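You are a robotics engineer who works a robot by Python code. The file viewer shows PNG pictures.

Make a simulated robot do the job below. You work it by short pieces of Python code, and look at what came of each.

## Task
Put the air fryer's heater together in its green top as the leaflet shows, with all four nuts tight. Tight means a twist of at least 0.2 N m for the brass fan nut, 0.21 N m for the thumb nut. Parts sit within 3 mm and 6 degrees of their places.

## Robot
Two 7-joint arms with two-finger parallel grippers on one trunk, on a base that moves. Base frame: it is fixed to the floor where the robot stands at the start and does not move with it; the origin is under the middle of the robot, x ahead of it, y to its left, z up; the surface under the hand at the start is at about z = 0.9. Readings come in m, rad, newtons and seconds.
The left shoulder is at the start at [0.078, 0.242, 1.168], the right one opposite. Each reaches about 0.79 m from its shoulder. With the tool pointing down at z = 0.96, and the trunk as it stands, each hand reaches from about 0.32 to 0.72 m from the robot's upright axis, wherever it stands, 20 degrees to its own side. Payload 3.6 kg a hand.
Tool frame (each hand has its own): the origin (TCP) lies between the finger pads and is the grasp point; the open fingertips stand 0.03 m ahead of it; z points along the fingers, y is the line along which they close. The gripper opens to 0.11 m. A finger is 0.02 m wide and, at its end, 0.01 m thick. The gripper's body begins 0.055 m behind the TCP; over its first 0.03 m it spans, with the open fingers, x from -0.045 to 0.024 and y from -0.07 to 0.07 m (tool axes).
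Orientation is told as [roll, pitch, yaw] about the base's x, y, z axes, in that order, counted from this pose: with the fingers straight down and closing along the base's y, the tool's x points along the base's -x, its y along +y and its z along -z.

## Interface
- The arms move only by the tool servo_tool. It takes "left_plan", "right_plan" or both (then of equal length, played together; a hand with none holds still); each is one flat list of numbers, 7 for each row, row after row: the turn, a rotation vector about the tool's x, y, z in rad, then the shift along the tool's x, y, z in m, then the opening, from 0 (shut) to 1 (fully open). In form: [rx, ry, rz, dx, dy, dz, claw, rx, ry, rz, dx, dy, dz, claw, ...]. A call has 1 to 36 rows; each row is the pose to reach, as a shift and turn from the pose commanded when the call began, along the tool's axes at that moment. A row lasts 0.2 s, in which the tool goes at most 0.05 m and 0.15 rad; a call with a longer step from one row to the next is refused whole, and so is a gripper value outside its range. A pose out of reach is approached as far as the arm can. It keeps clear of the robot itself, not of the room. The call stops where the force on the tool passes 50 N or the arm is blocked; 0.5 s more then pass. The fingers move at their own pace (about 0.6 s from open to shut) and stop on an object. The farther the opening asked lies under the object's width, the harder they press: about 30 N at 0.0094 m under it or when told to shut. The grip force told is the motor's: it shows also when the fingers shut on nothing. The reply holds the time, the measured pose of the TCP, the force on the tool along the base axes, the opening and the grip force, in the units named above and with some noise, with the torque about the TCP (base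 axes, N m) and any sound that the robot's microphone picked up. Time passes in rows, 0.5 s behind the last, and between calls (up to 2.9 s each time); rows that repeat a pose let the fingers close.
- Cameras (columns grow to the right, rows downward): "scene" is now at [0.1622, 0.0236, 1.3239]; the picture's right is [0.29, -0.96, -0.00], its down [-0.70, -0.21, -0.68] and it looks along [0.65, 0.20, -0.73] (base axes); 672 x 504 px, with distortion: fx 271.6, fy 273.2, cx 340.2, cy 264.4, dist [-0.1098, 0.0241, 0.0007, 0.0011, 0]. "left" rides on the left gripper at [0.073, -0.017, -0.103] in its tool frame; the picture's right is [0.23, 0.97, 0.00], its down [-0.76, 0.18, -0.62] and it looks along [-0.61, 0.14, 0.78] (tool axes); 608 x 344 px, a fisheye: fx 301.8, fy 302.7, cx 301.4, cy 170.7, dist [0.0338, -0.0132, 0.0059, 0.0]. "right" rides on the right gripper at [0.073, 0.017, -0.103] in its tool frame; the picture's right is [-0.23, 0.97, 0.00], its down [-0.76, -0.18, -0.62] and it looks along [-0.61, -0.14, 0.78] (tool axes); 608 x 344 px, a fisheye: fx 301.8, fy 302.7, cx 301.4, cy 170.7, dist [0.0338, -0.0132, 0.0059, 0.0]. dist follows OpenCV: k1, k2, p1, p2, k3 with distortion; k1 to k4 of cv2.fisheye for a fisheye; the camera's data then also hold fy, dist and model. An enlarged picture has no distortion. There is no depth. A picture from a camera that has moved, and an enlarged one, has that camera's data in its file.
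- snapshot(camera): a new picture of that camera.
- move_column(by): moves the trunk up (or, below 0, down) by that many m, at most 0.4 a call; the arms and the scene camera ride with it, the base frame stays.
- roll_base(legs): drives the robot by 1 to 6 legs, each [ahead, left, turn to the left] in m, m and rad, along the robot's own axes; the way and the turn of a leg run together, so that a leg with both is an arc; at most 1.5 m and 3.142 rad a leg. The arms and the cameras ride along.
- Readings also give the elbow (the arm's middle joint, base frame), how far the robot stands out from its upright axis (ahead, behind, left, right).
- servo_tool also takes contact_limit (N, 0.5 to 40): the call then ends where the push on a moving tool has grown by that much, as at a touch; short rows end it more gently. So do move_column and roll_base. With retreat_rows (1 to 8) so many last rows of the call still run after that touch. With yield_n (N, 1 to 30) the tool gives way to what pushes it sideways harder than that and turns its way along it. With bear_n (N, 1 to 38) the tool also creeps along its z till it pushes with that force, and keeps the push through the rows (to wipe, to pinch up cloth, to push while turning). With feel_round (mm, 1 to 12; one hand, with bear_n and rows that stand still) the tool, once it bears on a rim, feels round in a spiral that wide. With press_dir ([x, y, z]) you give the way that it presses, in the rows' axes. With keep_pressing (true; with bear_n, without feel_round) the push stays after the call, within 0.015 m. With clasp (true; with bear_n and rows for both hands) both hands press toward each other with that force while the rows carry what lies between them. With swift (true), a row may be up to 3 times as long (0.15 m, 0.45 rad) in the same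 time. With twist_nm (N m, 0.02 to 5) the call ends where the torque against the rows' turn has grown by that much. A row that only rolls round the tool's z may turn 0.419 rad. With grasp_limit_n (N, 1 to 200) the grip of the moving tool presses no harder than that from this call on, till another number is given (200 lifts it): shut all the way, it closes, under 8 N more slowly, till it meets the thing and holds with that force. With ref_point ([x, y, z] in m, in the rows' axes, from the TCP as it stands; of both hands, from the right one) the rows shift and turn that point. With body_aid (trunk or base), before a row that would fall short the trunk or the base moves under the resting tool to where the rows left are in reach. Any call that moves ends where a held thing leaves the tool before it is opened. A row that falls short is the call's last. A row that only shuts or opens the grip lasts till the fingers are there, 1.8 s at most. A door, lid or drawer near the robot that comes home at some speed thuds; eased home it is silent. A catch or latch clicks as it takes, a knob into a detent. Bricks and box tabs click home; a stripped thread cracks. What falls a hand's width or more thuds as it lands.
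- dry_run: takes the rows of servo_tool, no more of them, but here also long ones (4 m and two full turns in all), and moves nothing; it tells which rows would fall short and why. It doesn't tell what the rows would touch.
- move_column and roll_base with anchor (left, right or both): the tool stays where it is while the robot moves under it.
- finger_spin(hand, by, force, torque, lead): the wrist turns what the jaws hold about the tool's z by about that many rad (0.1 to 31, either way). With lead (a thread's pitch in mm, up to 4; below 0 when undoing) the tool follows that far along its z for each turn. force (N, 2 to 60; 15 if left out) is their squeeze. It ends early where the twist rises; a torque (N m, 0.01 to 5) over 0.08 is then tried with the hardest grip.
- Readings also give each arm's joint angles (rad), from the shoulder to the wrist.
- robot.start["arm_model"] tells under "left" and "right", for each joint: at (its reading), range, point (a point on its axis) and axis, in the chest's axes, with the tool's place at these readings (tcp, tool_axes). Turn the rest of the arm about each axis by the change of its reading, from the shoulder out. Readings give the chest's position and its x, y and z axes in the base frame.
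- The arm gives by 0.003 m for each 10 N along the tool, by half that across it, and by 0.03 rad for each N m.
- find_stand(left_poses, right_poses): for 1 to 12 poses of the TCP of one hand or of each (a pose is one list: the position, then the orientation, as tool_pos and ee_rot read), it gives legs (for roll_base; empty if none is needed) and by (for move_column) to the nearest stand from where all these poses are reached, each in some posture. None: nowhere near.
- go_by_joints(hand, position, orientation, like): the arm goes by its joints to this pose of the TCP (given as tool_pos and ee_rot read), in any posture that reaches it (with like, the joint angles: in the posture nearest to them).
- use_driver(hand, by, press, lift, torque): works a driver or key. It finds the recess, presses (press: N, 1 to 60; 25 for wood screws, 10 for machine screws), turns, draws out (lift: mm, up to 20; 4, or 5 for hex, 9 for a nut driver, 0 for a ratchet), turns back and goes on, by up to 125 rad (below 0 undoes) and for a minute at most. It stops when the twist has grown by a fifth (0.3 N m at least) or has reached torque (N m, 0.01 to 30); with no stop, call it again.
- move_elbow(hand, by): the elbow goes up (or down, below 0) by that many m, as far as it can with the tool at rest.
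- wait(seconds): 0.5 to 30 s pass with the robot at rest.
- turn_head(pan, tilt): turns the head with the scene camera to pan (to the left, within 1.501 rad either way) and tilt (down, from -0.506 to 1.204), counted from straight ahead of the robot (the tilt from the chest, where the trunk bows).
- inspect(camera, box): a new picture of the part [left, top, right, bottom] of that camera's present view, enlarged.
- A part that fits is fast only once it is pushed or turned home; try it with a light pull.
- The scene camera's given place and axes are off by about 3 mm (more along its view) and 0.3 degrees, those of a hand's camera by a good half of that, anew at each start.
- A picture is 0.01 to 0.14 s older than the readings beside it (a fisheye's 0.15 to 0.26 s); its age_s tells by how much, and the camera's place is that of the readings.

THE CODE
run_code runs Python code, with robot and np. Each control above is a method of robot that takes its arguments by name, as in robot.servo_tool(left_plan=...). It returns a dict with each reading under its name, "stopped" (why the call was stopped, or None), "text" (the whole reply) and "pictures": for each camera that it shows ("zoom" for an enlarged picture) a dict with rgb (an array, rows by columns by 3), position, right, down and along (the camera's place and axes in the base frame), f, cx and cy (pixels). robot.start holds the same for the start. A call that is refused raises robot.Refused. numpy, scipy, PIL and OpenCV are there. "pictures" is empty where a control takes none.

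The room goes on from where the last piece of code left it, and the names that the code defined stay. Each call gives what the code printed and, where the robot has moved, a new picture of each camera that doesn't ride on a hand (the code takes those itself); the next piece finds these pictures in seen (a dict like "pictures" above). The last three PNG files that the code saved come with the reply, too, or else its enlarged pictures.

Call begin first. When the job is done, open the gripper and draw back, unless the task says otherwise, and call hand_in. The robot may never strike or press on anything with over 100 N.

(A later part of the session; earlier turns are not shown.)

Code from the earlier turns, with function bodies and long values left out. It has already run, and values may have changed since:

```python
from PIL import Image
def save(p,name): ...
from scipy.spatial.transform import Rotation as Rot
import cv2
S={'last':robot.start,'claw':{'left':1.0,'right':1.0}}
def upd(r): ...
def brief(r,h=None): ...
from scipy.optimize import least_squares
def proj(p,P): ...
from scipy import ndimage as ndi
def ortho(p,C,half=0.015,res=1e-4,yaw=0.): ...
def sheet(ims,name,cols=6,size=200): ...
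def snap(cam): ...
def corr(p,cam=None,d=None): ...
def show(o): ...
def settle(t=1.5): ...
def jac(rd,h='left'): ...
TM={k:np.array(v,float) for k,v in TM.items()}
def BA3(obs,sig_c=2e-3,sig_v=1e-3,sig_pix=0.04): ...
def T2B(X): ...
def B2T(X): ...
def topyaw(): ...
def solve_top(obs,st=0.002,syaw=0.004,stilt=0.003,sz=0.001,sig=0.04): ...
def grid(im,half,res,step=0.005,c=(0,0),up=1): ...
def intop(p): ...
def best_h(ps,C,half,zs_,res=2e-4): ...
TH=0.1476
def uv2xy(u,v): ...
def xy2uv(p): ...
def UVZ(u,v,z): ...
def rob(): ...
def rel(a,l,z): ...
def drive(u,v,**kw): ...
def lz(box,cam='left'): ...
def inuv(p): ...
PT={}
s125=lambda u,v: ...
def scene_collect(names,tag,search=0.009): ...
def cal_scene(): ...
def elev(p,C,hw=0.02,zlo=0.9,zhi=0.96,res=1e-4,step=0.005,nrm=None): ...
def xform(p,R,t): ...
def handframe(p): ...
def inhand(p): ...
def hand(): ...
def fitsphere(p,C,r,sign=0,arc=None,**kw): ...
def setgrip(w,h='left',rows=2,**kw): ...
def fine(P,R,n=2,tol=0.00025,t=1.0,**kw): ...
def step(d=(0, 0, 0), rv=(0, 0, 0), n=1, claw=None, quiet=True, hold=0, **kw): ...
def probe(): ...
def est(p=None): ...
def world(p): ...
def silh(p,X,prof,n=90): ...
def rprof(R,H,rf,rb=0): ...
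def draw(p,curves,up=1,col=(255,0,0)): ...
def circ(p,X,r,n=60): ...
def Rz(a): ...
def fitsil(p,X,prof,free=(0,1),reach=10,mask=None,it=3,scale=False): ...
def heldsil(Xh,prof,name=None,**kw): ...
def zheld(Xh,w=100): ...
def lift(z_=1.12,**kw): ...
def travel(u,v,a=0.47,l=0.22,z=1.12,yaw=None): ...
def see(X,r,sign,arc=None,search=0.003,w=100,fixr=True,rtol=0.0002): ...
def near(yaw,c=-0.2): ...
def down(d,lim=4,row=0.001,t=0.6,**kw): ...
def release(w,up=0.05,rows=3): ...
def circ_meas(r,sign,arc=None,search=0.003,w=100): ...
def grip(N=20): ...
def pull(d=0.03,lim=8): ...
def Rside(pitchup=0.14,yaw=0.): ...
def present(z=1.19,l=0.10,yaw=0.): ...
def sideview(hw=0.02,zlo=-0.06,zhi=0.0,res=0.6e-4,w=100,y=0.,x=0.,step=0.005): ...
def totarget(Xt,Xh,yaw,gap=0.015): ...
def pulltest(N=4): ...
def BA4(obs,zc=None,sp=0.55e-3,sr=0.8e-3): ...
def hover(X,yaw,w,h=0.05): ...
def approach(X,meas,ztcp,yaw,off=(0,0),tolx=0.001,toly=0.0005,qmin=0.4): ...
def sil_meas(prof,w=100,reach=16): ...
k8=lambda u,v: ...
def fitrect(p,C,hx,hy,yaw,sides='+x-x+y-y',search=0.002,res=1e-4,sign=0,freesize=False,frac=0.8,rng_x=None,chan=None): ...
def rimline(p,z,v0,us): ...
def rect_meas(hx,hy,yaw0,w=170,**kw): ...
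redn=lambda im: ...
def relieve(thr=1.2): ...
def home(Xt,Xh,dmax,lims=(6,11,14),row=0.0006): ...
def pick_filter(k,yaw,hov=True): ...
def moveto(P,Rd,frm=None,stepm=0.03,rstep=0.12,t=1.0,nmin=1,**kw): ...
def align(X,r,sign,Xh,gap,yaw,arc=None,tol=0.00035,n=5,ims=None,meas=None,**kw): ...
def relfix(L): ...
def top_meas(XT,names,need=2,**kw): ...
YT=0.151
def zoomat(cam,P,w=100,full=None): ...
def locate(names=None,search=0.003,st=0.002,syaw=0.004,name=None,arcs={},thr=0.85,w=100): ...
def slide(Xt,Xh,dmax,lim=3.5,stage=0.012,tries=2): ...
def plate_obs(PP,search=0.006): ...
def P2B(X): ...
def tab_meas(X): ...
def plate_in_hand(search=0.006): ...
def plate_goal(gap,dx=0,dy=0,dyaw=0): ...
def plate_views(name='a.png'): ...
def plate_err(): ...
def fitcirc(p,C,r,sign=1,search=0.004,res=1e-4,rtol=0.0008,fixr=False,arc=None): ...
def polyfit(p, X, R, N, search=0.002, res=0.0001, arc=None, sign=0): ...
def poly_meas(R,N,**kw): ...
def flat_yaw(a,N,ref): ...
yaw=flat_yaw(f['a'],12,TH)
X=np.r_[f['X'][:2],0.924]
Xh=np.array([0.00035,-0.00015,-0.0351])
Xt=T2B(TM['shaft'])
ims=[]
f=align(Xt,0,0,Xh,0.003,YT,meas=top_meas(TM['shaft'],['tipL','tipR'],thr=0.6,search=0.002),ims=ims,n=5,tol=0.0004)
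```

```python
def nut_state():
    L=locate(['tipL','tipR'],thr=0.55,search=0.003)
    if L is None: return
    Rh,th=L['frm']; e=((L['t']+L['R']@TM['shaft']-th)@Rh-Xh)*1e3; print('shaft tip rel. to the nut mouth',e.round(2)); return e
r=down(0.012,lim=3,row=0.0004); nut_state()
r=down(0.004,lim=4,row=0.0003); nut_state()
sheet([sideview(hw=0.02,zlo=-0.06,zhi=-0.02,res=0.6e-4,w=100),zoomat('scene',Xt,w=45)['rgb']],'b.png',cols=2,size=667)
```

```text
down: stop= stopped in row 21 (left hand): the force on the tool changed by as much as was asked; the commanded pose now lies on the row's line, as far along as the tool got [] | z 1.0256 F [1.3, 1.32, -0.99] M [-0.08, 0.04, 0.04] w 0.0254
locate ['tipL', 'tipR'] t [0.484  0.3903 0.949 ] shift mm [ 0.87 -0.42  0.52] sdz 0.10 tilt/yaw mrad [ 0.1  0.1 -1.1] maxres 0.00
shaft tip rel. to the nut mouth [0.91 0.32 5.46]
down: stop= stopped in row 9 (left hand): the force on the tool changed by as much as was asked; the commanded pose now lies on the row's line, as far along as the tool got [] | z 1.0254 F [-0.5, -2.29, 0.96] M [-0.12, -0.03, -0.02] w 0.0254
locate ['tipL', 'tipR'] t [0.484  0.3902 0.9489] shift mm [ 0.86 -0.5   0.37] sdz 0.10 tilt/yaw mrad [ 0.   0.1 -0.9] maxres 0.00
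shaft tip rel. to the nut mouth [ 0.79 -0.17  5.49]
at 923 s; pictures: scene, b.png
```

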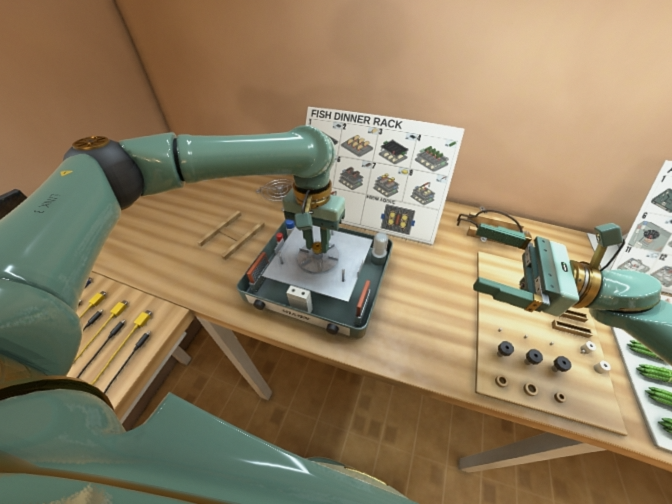

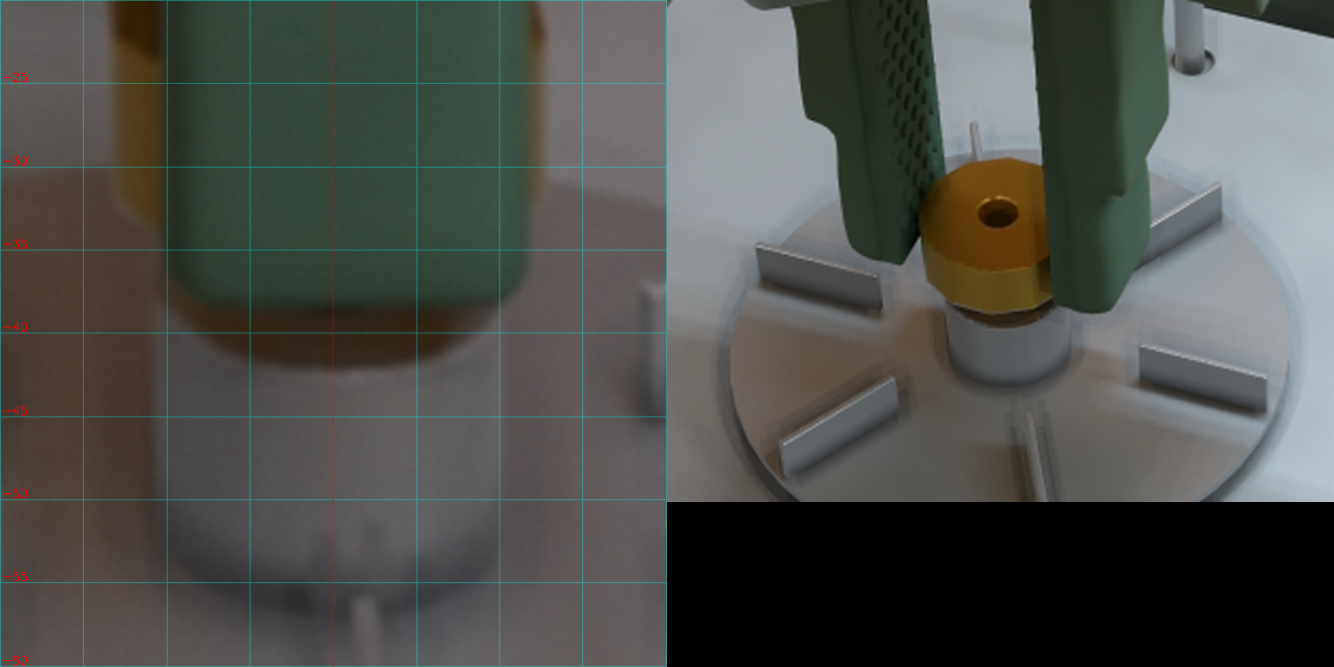

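```python
def spin(by,force=20,torque=None,lead=1.0):
    kw=dict(hand='left',by=float(by),force=float(force),lead=float(lead))
    if torque: kw['torque']=float(torque)
    r=upd(robot.finger_spin(**kw)); S['claw']['left']=r['left_grip_width']/0.11
    brief(r,'left'); print([ (k,v) for k,v in r.items() if not k.startswith(('left_','right_','chest','text','pictures','trunk','robot','stands','head'))]); return r
a0=zoomat('right',Xt,w=100)
r=spin(6.3); settle(1); nut_state()
a1=zoomat('right',Xt,w=100)
sheet([elev(corr(a),Xt,0.02,0.97,1.01,0.6e-4) for a in (a0,a1)]+[zoomat('scene',Xt,w=45)['rgb']],'b.png',cols=3,size=560)
```

```text
left pos [0.4829, 0.3925, 1.0255] rot [0.003, 0.008, -3.011] F [0.1, -0.1, -0.6] M [0.04, -0.03, 0.0] w 0.041 gf 0.1
[('stopped', None), ('time_s', 939.4), ('fingers rolled', 6.301), ('strokes', 3)]
locate ['tipL', 'tipR'] t [0.4856 0.3915 0.9493] shift mm [2.51 0.83 0.8 ] sdz 0.09 tilt/yaw mrad [ 1.6  0.4 13.4] maxres 0.02
shaft tip rel. to the nut mouth [-2.77  0.43  6.38]
at 940 s; pictures: scene, b.png
```

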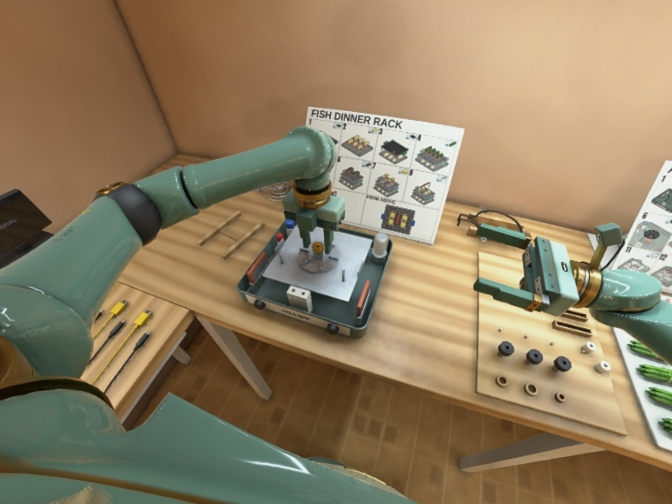

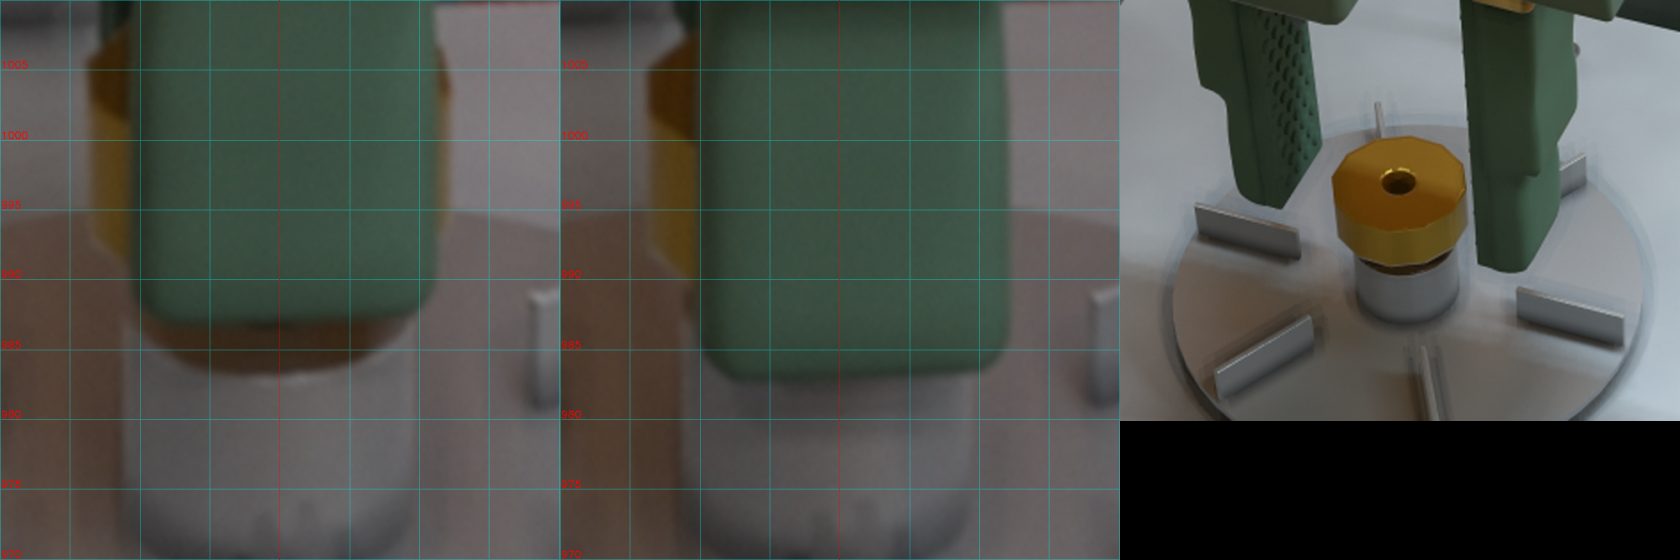

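```python
r=spin(12.6,torque=0.26); settle(1)
a2=zoomat('right',Xt,w=100)
sheet([elev(corr(a),Xt,0.02,0.97,1.01,0.6e-4) for a in (a1,a2)]+[zoomat('scene',Xt,w=45)['rgb']],'b.png',cols=3,size=560)
```

```text
left pos [0.4837, 0.3921, 1.0239] rot [0.01, 0.013, -3.046] F [-0.7, 0.1, 0.6] M [-0.01, 0.0, 0.0] w 0.041 gf 0.1
[('stopped', None), ('time_s', 984.6), ('fingers rolled', 12.601), ('strokes', 5)]
at 986 s; pictures: scene, b.png
```

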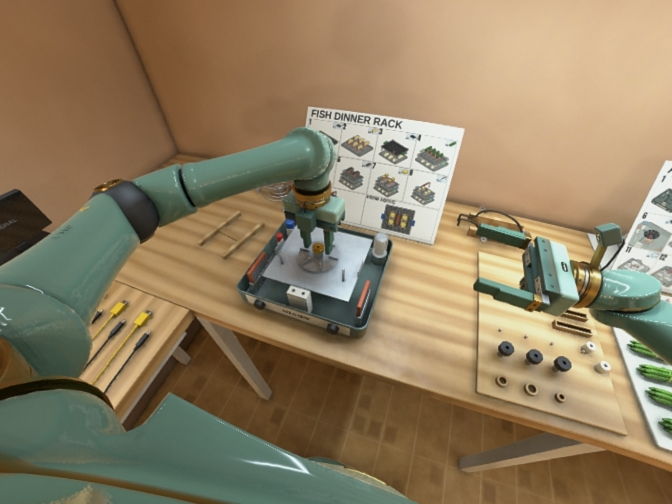

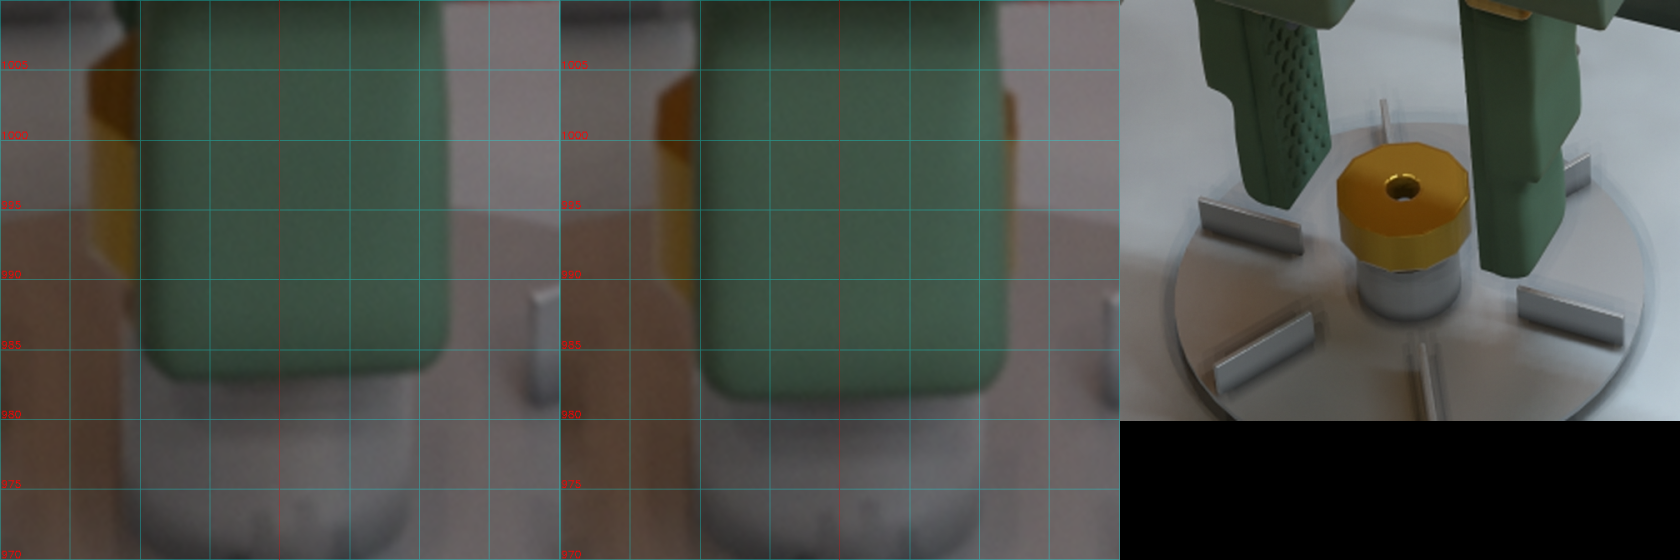

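```python
def upright():
    Rh,th=est(); y=np.arctan2(Rh[1,0],Rh[0,0]); rv=Rot.from_matrix(Rh.T@Rz(y)).as_rotvec(); piv=np.array([0,0,-0.027])
    if np.linalg.norm(rv)>0.006: rv*=0.8; step(-np.cross(rv,piv),rv,n=2); settle(0.6)
    print('tilt',S['last']['left_ee_rot'])
upright()
r=spin(18,torque=0.26); settle(1)
a3=zoomat('right',Xt,w=100)
sheet([elev(corr(a),Xt,0.02,0.97,1.01,0.6e-4) for a in (a2,a3)]+[zoomat('scene',Xt,w=45)['rgb']],'b.png',cols=3,size=560)
```

```text
tilt [-0.005, 0.008, -3.045]
left pos [0.4838, 0.392, 1.0228] rot [0.005, 0.007, 2.68] F [0.8, -0.4, -0.2] M [0.04, 0.02, -0.03] w 0.0405 gf 0.2
STOPPED the twist at the wrist rose to the torque asked for
[('stopped', 'the twist at the wrist rose to the torque asked for'), ('time_s', 1020.4), ('fingers rolled', 6.405), ('strokes', 4)]
at 1021 s; pictures: scene, b.png
```

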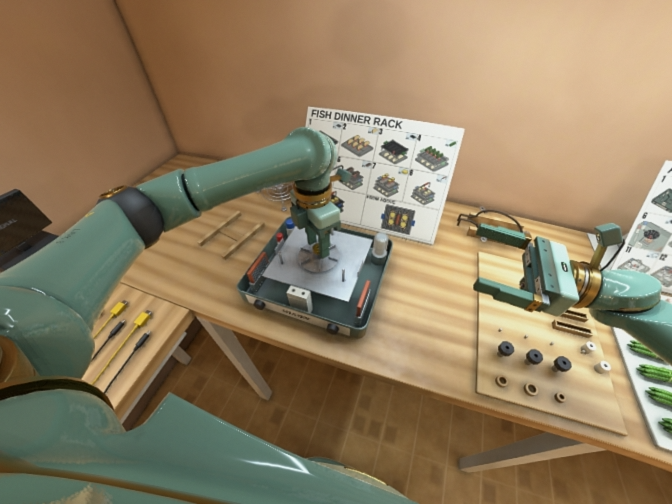

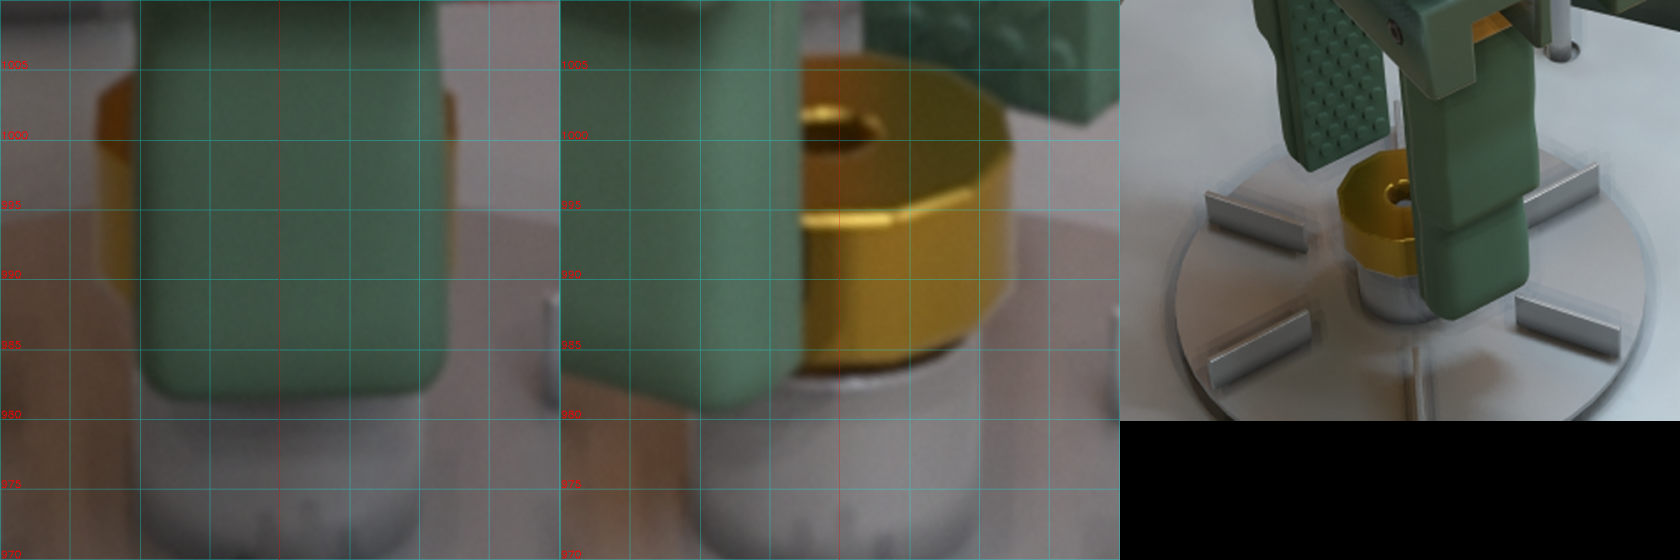

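```python
def Mavg(n=5):
    v=[];f=[]
    for i in range(n): r=settle(0.5); v.append(r['left_moment']); f.append(r['left_mean force'])
    return np.mean(v,0),np.mean(f,0)
def hyaw():
    Rh,_=est(); return np.arctan2(Rh[1,0],Rh[0,0])
def regrip_nut(Xtop,R,N,ztcp):
    y=hyaw(); m=poly_meas(R,N,search=0.003,arc=lambda e:np.abs(e@[np.cos(y),np.sin(y)])>0.3)
    f=m(Xtop); yaw=flat_yaw(f['a'],N,y); print('flat offset',round(yaw-y,3),'q',round(f['q'],2))
    if f['q']<0.5: return None,[f['vis']]
    moveto(est()[1],Rz(yaw),t=1)
    Xh,ims=approach(f['X'],m,ztcp,yaw,tolx=0.0008,toly=0.0005,qmin=0.5)
    return Xh,ims
Xn=T2B([0,0,0.0505]); print(S['last']['left_joint angles'])
Xh_,ims=regrip_nut(Xn,0.0134,12,Xn[2]+0.022)
M0,F0=Mavg(6); print('open',M0.round(3),F0.round(2))
sheet(ims,'a.png',cols=5,size=300)
```

```text
[1.307, 0.691, -1.232, 1.616, 2.012, -2.072, -2.178]
flat offset 0.078 q 0.92
 approach err [ 0.43  0.14 -2.1 ] q 0.89
 approach err [-0.27  0.6   0.78] q 0.90
 approach err [-0.19 -0.82  1.18] q 0.88
 approach err [ 0.15  0.32 -0.43] q 0.91
part top in hand [  0.09   0.3  -22.43] uv [0.5356 0.3145]
open [-0.007  0.012  0.01 ] [-0.02 -0.06  0.  ]
at 1031 s; pictures: scene, a.png
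```

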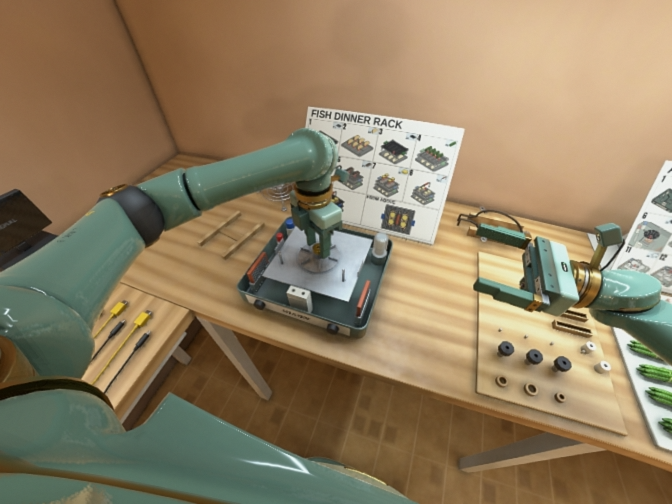

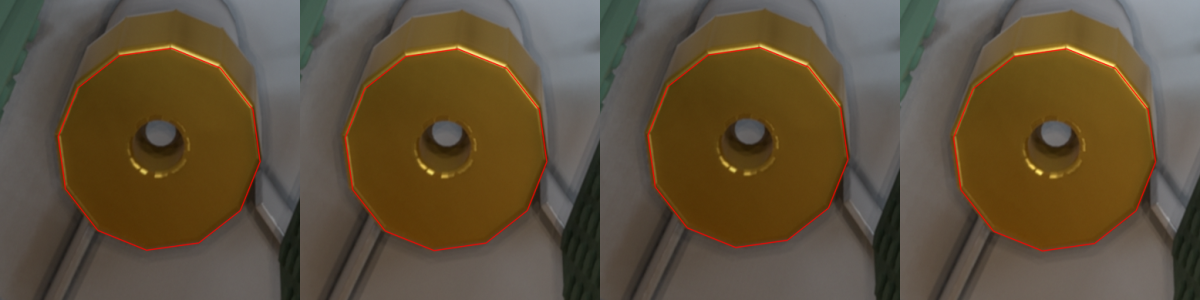

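```python
def nut_angle(R,N,Xh_):
    zp=zheld(Xh_); f=polyfit(zp,Xh_,R,N,arc=lambda e:np.abs(e[:,0])>0.45); st=2*np.pi/N
    return (f['a']-np.pi/2+st/2)%st-st/2
def torque_up(target,dstep=0.017,nmax=30):
    y0=hyaw(); log=[]
    for i in range(nmax):
        r=step(rv=[0,0,-dstep],claw=0.0); hd=[l for l in r['text'].split('\n') if 'heard' in l]
        M,Fm=Mavg(3); a=(hyaw()-y0+np.pi)%(2*np.pi)-np.pi
        if M[2]>target-0.04: M=(M*3+Mavg(6)[0]*6)/9
        print(' turned %.3f  Mz %.3f  F %s q7 %.2f'%(-a,M[2],Fm.round(1),S['last']['left_joint angles'][6]),hd); log.append(M[2])
        if M[2]>=target or hd or S['last']['left_joint angles'][6]<-2.95: break
    return log
grip(200); print(Mavg(4))
log=torque_up(0.25,nmax=22)
print('nut in fingers',nut_angle(0.0134,12,Xh_))
save(zoomat('scene',Xt,w=60),'a.png')
```

```text
grip w 0.0255 N 29.8 F [-0.03, -1.03, 0.41] M [-0.05, -0.05, -0.01]
(array([-0.015, -0.005, -0.01 ]), array([ 0.3675, -0.6725,  0.4575]))
 turned 0.013  Mz 0.040  F [1.3 1.2 1.6] q7 -2.12 []
 turned 0.028  Mz 0.073  F [-0.3  0.1  1.6] q7 -2.13 []
 turned 0.044  Mz 0.060  F [0.8 1.3 1.8] q7 -2.15 []
 turned 0.063  Mz 0.077  F [1.2 1.6 1.6] q7 -2.17 []
 turned 0.079  Mz 0.073  F [-1.9  2.4  2.3] q7 -2.18 []
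 turned 0.095  Mz 0.070  F [-2.2  2.7  2.2] q7 -2.19 []
 turned 0.114  Mz 0.047  F [1.2 2.2 1.6] q7 -2.21 []
 turned 0.129  Mz 0.070  F [-1.1  0.8  1.4] q7 -2.23 []
 turned 0.145  Mz 0.087  F [1.1 1.4 1.5] q7 -2.24 []
 turned 0.161  Mz 0.093  F [-1.3  0.   1.6] q7 -2.26 []
 turned 0.182  Mz 0.080  F [-0.4  2.4  0.1] q7 -2.28 []
 turned 0.197  Mz 0.090  F [1.1 2.3 1.7] q7 -2.30 []
 turned 0.214  Mz 0.100  F [0.2 3.1 2. ] q7 -2.31 []
 turned 0.232  Mz 0.100  F [1.4 2.1 1.9] q7 -2.33 []
 turned 0.248  Mz 0.067  F [-1.2  0.8  1.5] q7 -2.35 []
 turned 0.264  Mz 0.067  F [1.4 1.5 1.5] q7 -2.36 []
 turned 0.283  Mz 0.070  F [-1.4  0.1  1.4] q7 -2.38 []
 turned 0.299  Mz 0.083  F [1.1 1.3 1.4] q7 -2.39 []
 turned 0.320  Mz 0.077  F [1.5 1.7 1.8] q7 -2.41 []
 turned 0.334  Mz 0.077  F [0.5 2.9 2.2] q7 -2.42 []
 turned 0.348  Mz 0.083  F [1.3 2.3 1.7] q7 -2.44 []
 turned 0.368  Mz 0.097  F [0.9 1.5 1.9] q7 -2.45 []
nut in fingers 0.09510302075676275
at 1077 s; pictures: scene, a.png
```

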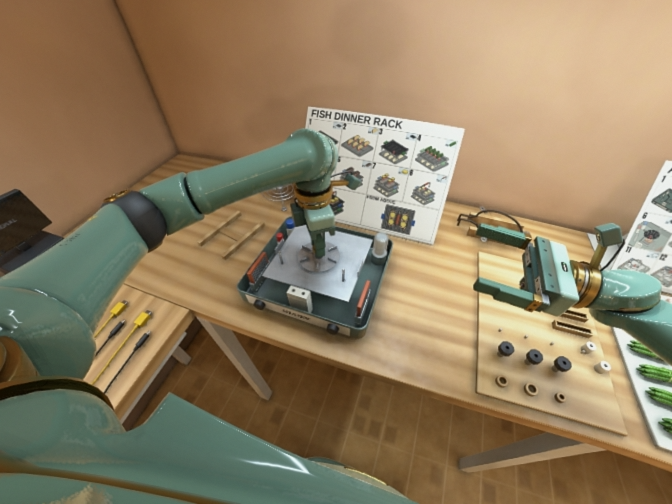

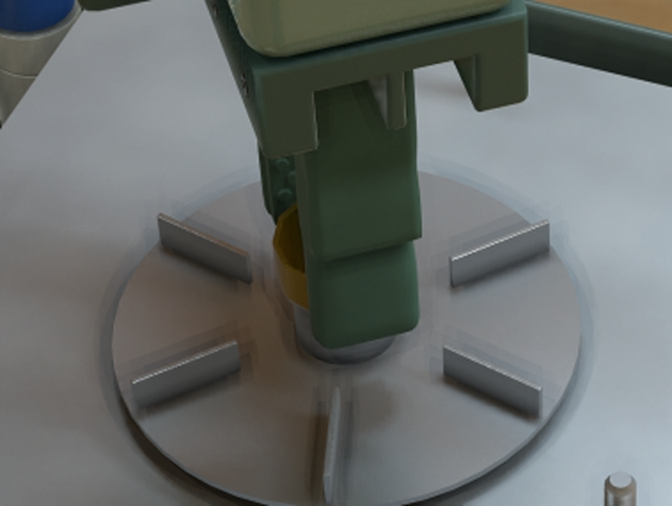

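```python
release(0.04,up=0.05)
moveto(T2B([-0.0,0,0.15]),Rz(-1.5),t=0,claw=1.0)
moveto(T2B([-0.06,0,0.19]),Rz(YT),t=1.5)
L=locate(['tipL','tipR','tipB','tL','tR'],thr=0.6,search=0.004,name='c.png',syaw=0.02)
z=xform(world(corr(zoomat('left',Xt,w=150))),L['R'],L['t'])
Image.fromarray(grid(ortho(z,[0,0,0.030],0.055,1.3e-4),0.055,1.3e-4,0.01)).save('a.png')
sheet([zoomat('right',T2B([0,0,-0.01]),w=130)['rgb'],zoomat('scene',T2B([0,0,0]),w=150)['rgb']],'b.png',cols=2,size=760)
```

```text
released None 0.0403 []
locate ['tipL', 'tipR', 'tipB'] t [0.4841 0.3899 0.9482] shift mm [ 1.01 -0.82 -0.27] sdz 0.10 tilt/yaw mrad [ 0.3 -0.7 -0.1] maxres 0.01
at 1089 s; pictures: scene, c.png, a.png, b.png
```

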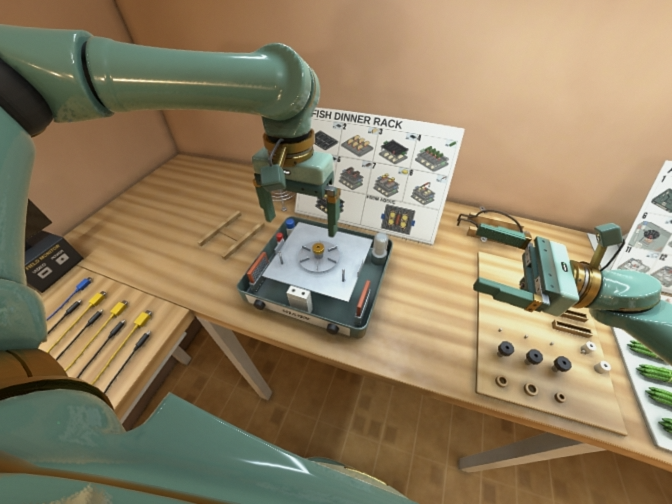

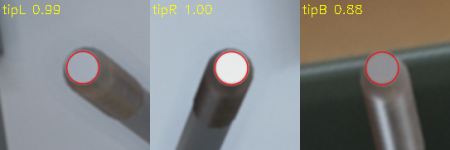

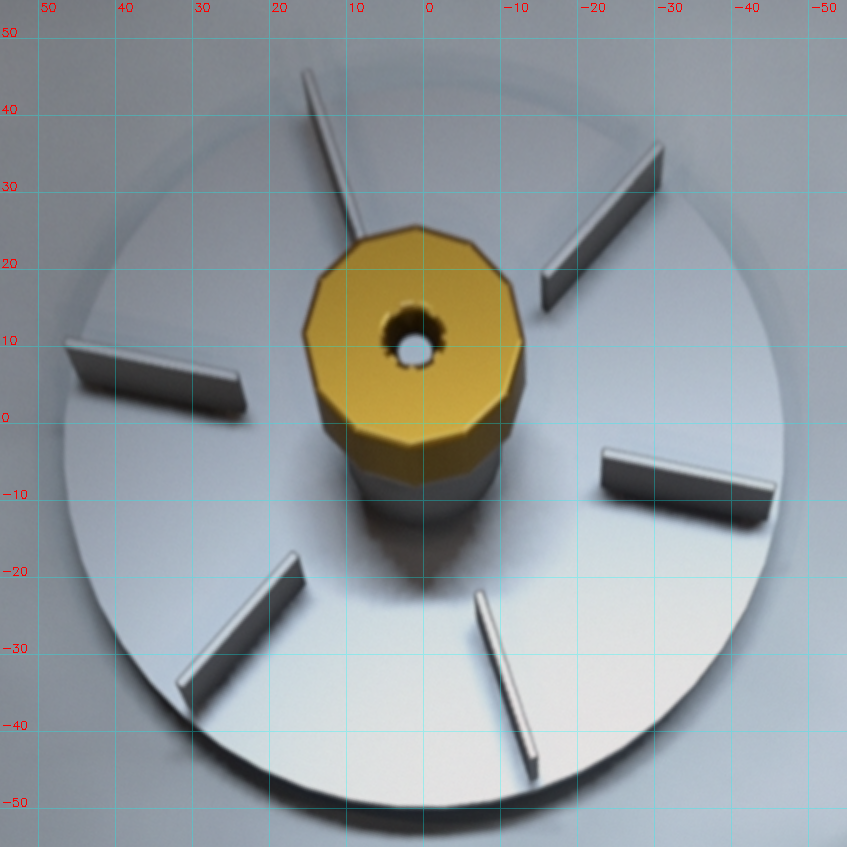

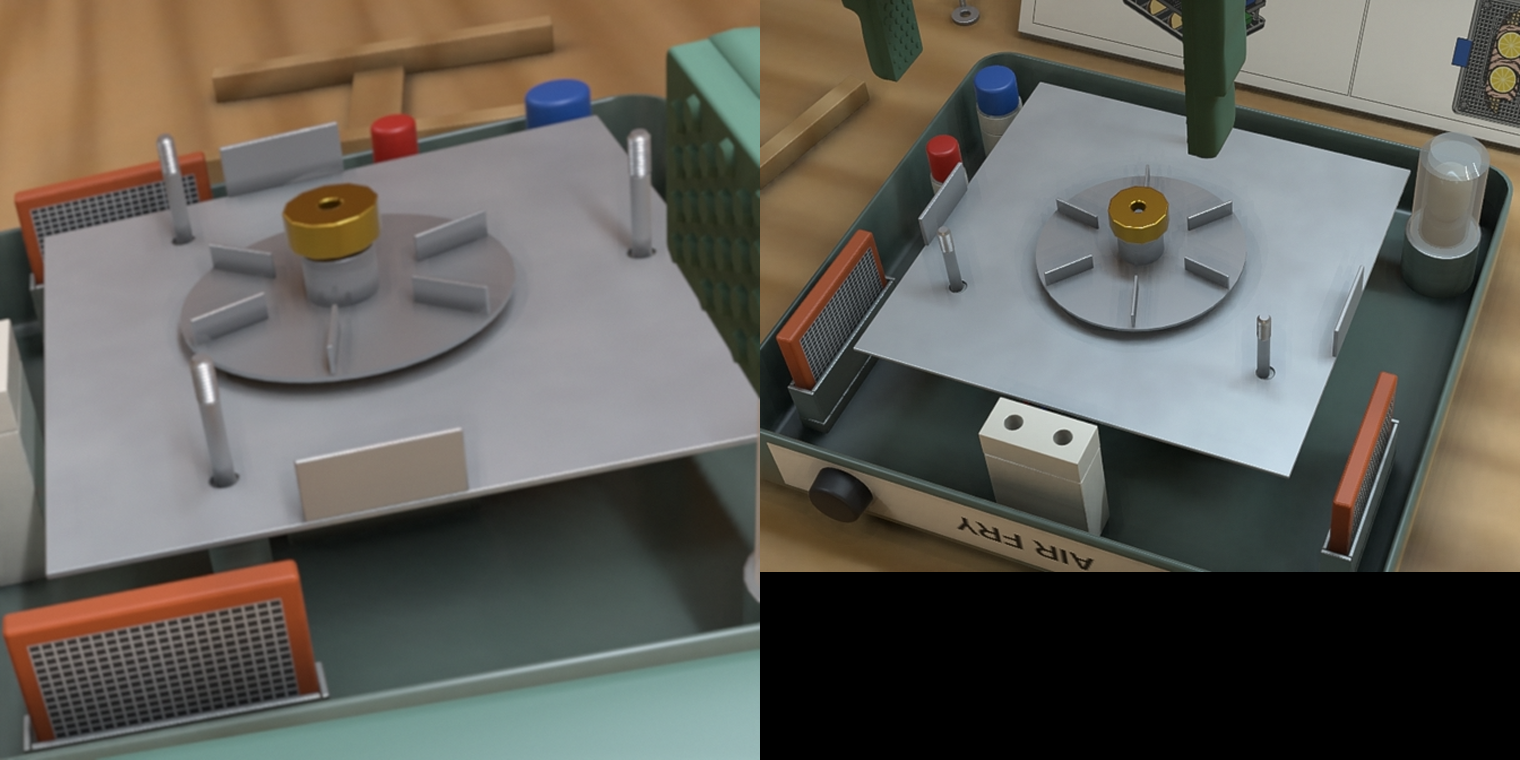

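```python
p=corr(snap('left'),'left'); Image.fromarray(cv2.resize(p['rgb'],None,fx=2,fy=2,interpolation=cv2.INTER_CUBIC)).save('a.png')
s=snap('scene'); Image.fromarray(cv2.resize(s['rgb'],None,fx=2,fy=2,interpolation=cv2.INTER_CUBIC)).save('b.png')
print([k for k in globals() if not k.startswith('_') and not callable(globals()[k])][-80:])
print(S.keys())
```

```text
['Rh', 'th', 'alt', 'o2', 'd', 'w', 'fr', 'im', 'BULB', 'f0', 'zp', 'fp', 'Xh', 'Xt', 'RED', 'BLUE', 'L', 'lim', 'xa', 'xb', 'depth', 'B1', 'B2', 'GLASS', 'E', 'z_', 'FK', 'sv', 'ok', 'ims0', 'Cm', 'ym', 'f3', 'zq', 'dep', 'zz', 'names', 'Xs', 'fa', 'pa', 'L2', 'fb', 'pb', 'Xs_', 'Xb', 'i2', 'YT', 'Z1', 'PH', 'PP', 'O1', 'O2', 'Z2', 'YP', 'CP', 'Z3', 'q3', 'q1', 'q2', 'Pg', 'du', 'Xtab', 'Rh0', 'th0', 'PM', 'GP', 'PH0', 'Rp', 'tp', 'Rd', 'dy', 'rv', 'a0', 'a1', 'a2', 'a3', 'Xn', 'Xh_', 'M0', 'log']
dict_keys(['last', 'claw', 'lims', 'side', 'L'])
at 1089 s; pictures: a.png, b.png
```

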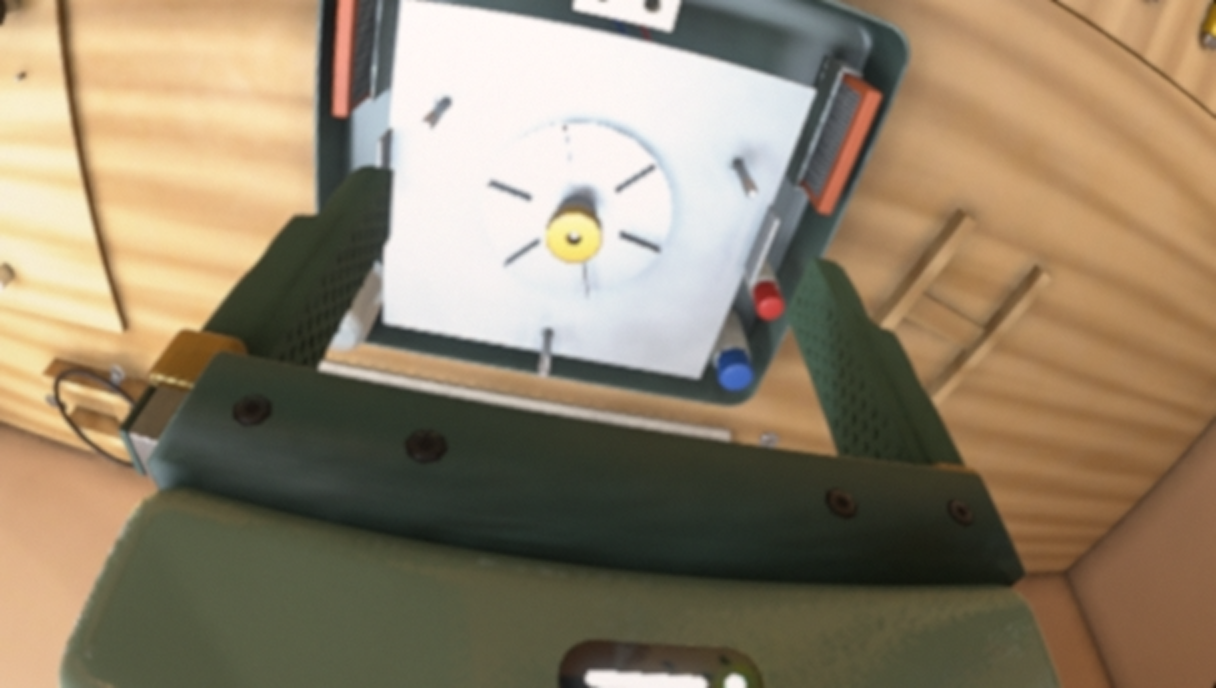

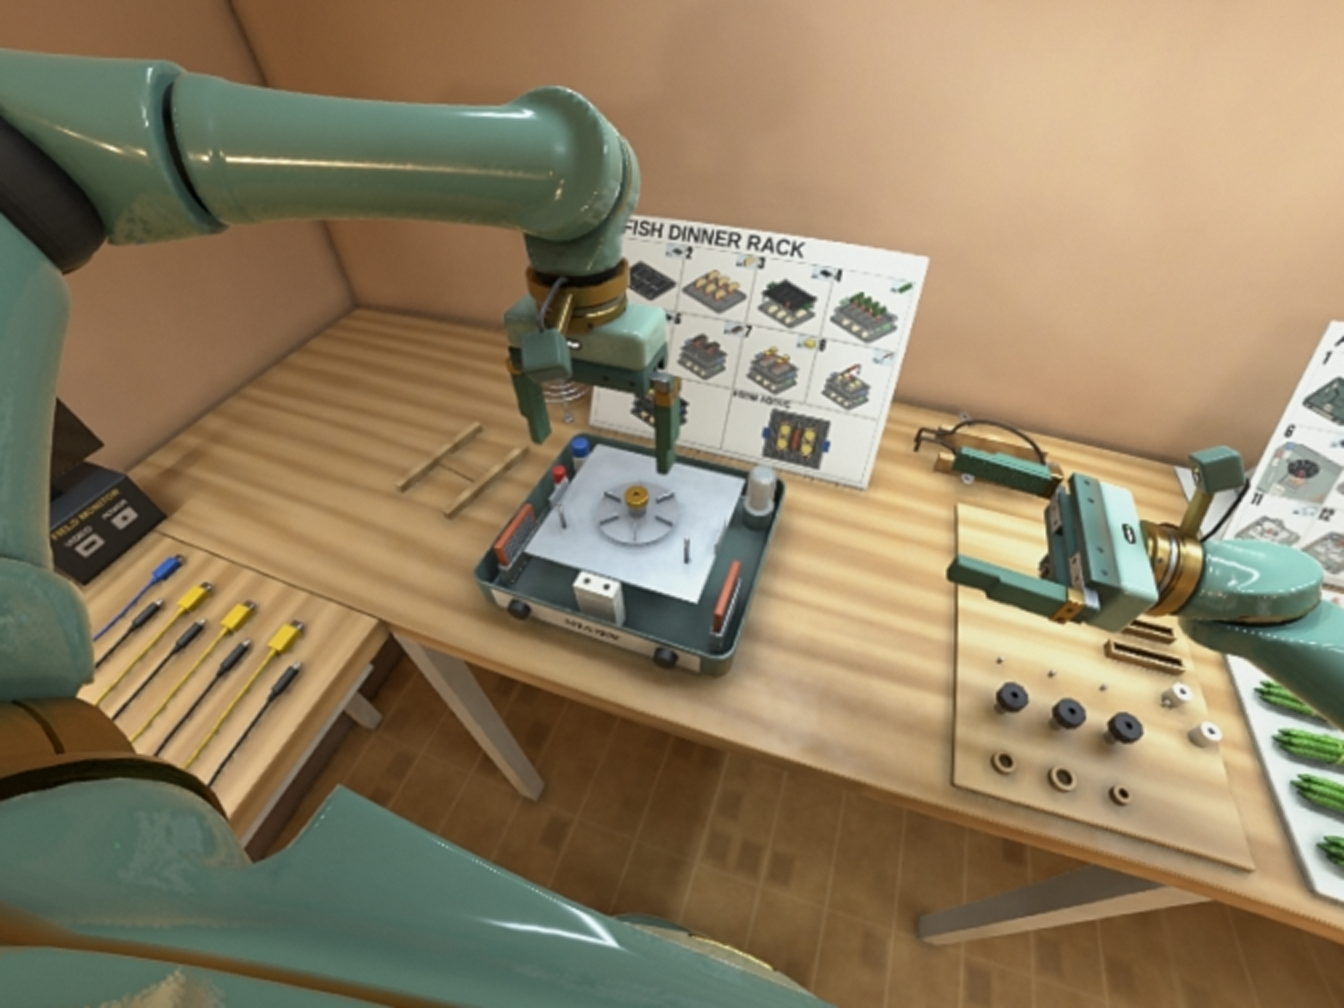

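```python
print(Xn,B2T(Xn),Xh_,a0,a1,a2,a3,M0,np.round(log,3))
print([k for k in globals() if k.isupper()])
z=corr(zoomat('left',T2B([0,0,0.03]),w=130)); wz=world(z)
i1=grid(ortho(wz,T2B([0,0,0.0505]),0.016,1e-4,yaw=YT),0.016,1e-4,up=2)
i2=grid(ortho(wz,T2B([0,0,0.028]),0.05,2e-4,yaw=YT),0.05,2e-4,step=0.01)
s=corr(zoomat('scene',T2B([0,0,0.03]),w=100))
i3=elev(s,T2B([0,0,0]),0.03,0.95,1.01,1e-4)
sheet([i1,i2,i3],'a.png',cols=3,size=550)
```

```text
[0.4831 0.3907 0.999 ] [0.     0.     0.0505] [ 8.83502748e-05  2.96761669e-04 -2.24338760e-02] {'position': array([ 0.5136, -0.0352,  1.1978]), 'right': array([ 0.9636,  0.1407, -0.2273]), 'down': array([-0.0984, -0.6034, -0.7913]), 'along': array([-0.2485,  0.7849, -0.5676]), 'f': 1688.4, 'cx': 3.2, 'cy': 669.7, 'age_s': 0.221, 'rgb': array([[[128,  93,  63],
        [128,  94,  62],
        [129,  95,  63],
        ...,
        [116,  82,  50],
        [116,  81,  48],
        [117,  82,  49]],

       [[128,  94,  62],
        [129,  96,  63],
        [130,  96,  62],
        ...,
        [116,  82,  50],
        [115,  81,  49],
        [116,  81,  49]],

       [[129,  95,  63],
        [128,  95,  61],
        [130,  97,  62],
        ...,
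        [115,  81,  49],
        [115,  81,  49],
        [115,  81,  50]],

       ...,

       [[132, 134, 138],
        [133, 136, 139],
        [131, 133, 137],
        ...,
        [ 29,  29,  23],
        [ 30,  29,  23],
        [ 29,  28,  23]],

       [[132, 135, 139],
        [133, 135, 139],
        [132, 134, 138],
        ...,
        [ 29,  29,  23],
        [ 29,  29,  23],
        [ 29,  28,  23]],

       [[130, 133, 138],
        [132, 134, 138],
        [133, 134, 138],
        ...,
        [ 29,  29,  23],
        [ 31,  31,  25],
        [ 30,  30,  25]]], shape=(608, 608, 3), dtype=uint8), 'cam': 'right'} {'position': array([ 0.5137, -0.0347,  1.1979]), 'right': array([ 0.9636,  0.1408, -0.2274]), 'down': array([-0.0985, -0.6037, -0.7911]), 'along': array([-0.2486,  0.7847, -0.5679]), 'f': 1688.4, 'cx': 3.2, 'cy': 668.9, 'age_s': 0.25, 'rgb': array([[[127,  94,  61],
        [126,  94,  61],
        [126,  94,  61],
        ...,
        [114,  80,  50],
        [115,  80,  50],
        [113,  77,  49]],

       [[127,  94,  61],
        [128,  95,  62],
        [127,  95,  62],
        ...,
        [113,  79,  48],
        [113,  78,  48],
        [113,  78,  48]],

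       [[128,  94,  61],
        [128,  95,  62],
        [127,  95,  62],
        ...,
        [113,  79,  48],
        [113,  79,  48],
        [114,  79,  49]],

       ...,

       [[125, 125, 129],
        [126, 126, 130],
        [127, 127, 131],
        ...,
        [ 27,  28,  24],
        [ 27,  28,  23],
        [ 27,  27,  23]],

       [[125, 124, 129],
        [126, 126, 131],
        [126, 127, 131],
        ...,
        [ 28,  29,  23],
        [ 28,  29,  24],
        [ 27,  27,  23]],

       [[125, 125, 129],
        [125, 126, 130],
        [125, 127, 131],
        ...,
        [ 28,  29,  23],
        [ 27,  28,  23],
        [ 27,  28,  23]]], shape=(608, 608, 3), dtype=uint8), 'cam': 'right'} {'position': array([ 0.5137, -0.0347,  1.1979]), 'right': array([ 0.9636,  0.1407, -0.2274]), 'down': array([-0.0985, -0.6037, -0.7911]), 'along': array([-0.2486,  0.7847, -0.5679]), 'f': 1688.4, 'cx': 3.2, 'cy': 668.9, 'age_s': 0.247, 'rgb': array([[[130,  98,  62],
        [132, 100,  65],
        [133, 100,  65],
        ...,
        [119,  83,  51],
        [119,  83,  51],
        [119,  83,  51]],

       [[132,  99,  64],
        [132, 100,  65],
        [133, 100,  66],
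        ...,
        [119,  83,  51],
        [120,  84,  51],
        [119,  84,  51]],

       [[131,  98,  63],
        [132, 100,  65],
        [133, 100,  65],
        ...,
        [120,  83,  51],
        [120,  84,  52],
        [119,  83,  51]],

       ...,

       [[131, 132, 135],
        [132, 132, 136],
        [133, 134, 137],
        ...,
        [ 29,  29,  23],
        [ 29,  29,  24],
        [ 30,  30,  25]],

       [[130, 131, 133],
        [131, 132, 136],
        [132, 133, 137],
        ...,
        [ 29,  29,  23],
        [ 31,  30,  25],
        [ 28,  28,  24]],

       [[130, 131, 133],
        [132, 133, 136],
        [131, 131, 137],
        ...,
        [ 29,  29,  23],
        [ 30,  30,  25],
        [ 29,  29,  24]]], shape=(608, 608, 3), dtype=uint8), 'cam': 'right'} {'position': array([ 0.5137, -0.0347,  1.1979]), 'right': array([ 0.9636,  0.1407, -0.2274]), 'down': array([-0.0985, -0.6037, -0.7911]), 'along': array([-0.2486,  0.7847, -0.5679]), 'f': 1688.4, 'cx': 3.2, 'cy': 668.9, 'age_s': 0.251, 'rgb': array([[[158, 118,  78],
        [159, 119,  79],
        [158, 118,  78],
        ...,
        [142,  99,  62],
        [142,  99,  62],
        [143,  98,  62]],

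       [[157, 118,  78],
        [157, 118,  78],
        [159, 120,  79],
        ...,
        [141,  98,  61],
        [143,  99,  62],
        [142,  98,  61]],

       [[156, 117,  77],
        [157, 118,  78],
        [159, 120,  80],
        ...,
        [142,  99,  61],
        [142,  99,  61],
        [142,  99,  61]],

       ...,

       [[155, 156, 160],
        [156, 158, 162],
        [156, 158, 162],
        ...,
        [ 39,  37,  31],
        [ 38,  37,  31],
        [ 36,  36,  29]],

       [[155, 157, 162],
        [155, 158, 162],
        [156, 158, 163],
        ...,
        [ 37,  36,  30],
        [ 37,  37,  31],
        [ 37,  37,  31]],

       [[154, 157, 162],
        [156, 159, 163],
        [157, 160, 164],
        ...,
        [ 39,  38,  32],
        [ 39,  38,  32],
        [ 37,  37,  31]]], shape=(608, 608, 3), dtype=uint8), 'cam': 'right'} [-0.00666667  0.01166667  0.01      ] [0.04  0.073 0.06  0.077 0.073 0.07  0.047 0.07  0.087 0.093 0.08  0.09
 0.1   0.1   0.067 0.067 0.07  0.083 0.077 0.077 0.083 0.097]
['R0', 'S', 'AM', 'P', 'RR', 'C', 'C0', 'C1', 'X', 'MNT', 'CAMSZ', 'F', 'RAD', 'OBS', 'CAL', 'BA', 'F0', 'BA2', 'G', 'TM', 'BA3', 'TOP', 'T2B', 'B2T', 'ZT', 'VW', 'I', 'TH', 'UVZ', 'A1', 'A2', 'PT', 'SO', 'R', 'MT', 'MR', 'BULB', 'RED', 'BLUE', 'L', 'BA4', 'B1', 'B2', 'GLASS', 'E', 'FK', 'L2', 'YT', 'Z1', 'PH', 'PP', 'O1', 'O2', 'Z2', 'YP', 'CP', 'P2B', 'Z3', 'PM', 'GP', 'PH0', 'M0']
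at 1089 s; pictures: a.png
```

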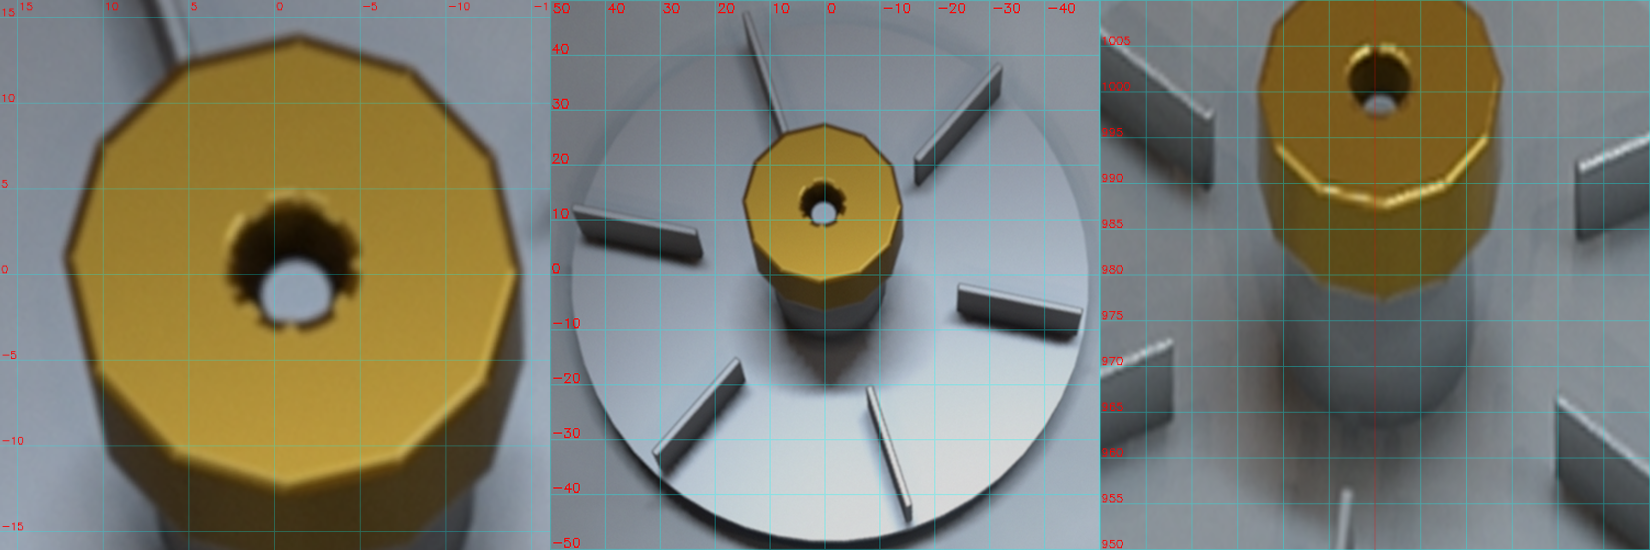

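```python
def fan_angle(p,z=0.0305,n=6,r0=0.024,r1=0.043):
    # blade tops: angle in the top's frame, by the bright/dark line response
    im=ortho(p,T2B([0,0,z]),0.05,2e-4,yaw=YT); return im
NR=0.013
moveto(T2B([0,0,0.0505+0.06]),Rz(YT+0.6),t=1.2,claw=0.045/0.11,stepm=0.025)
Xh,ims=regrip_nut(T2B([0,0,0.0505]),NR,12,1.0214)
print(hyaw()-YT)
sheet(ims,'a.png',cols=5,size=300)
```

```text
flat offset 0.163 q 0.92
 approach err [ -0.34  -1.38 -37.56] q 0.93
 approach err [ 0.8   0.17 -0.74] q 0.85
 approach err [ 0.05 -0.22 -0.14] q 0.89
part top in hand [  0.    -0.29 -22.54] uv [0.5361 0.3154]
0.7670739431134234
at 1098 s; pictures: scene, a.png
```

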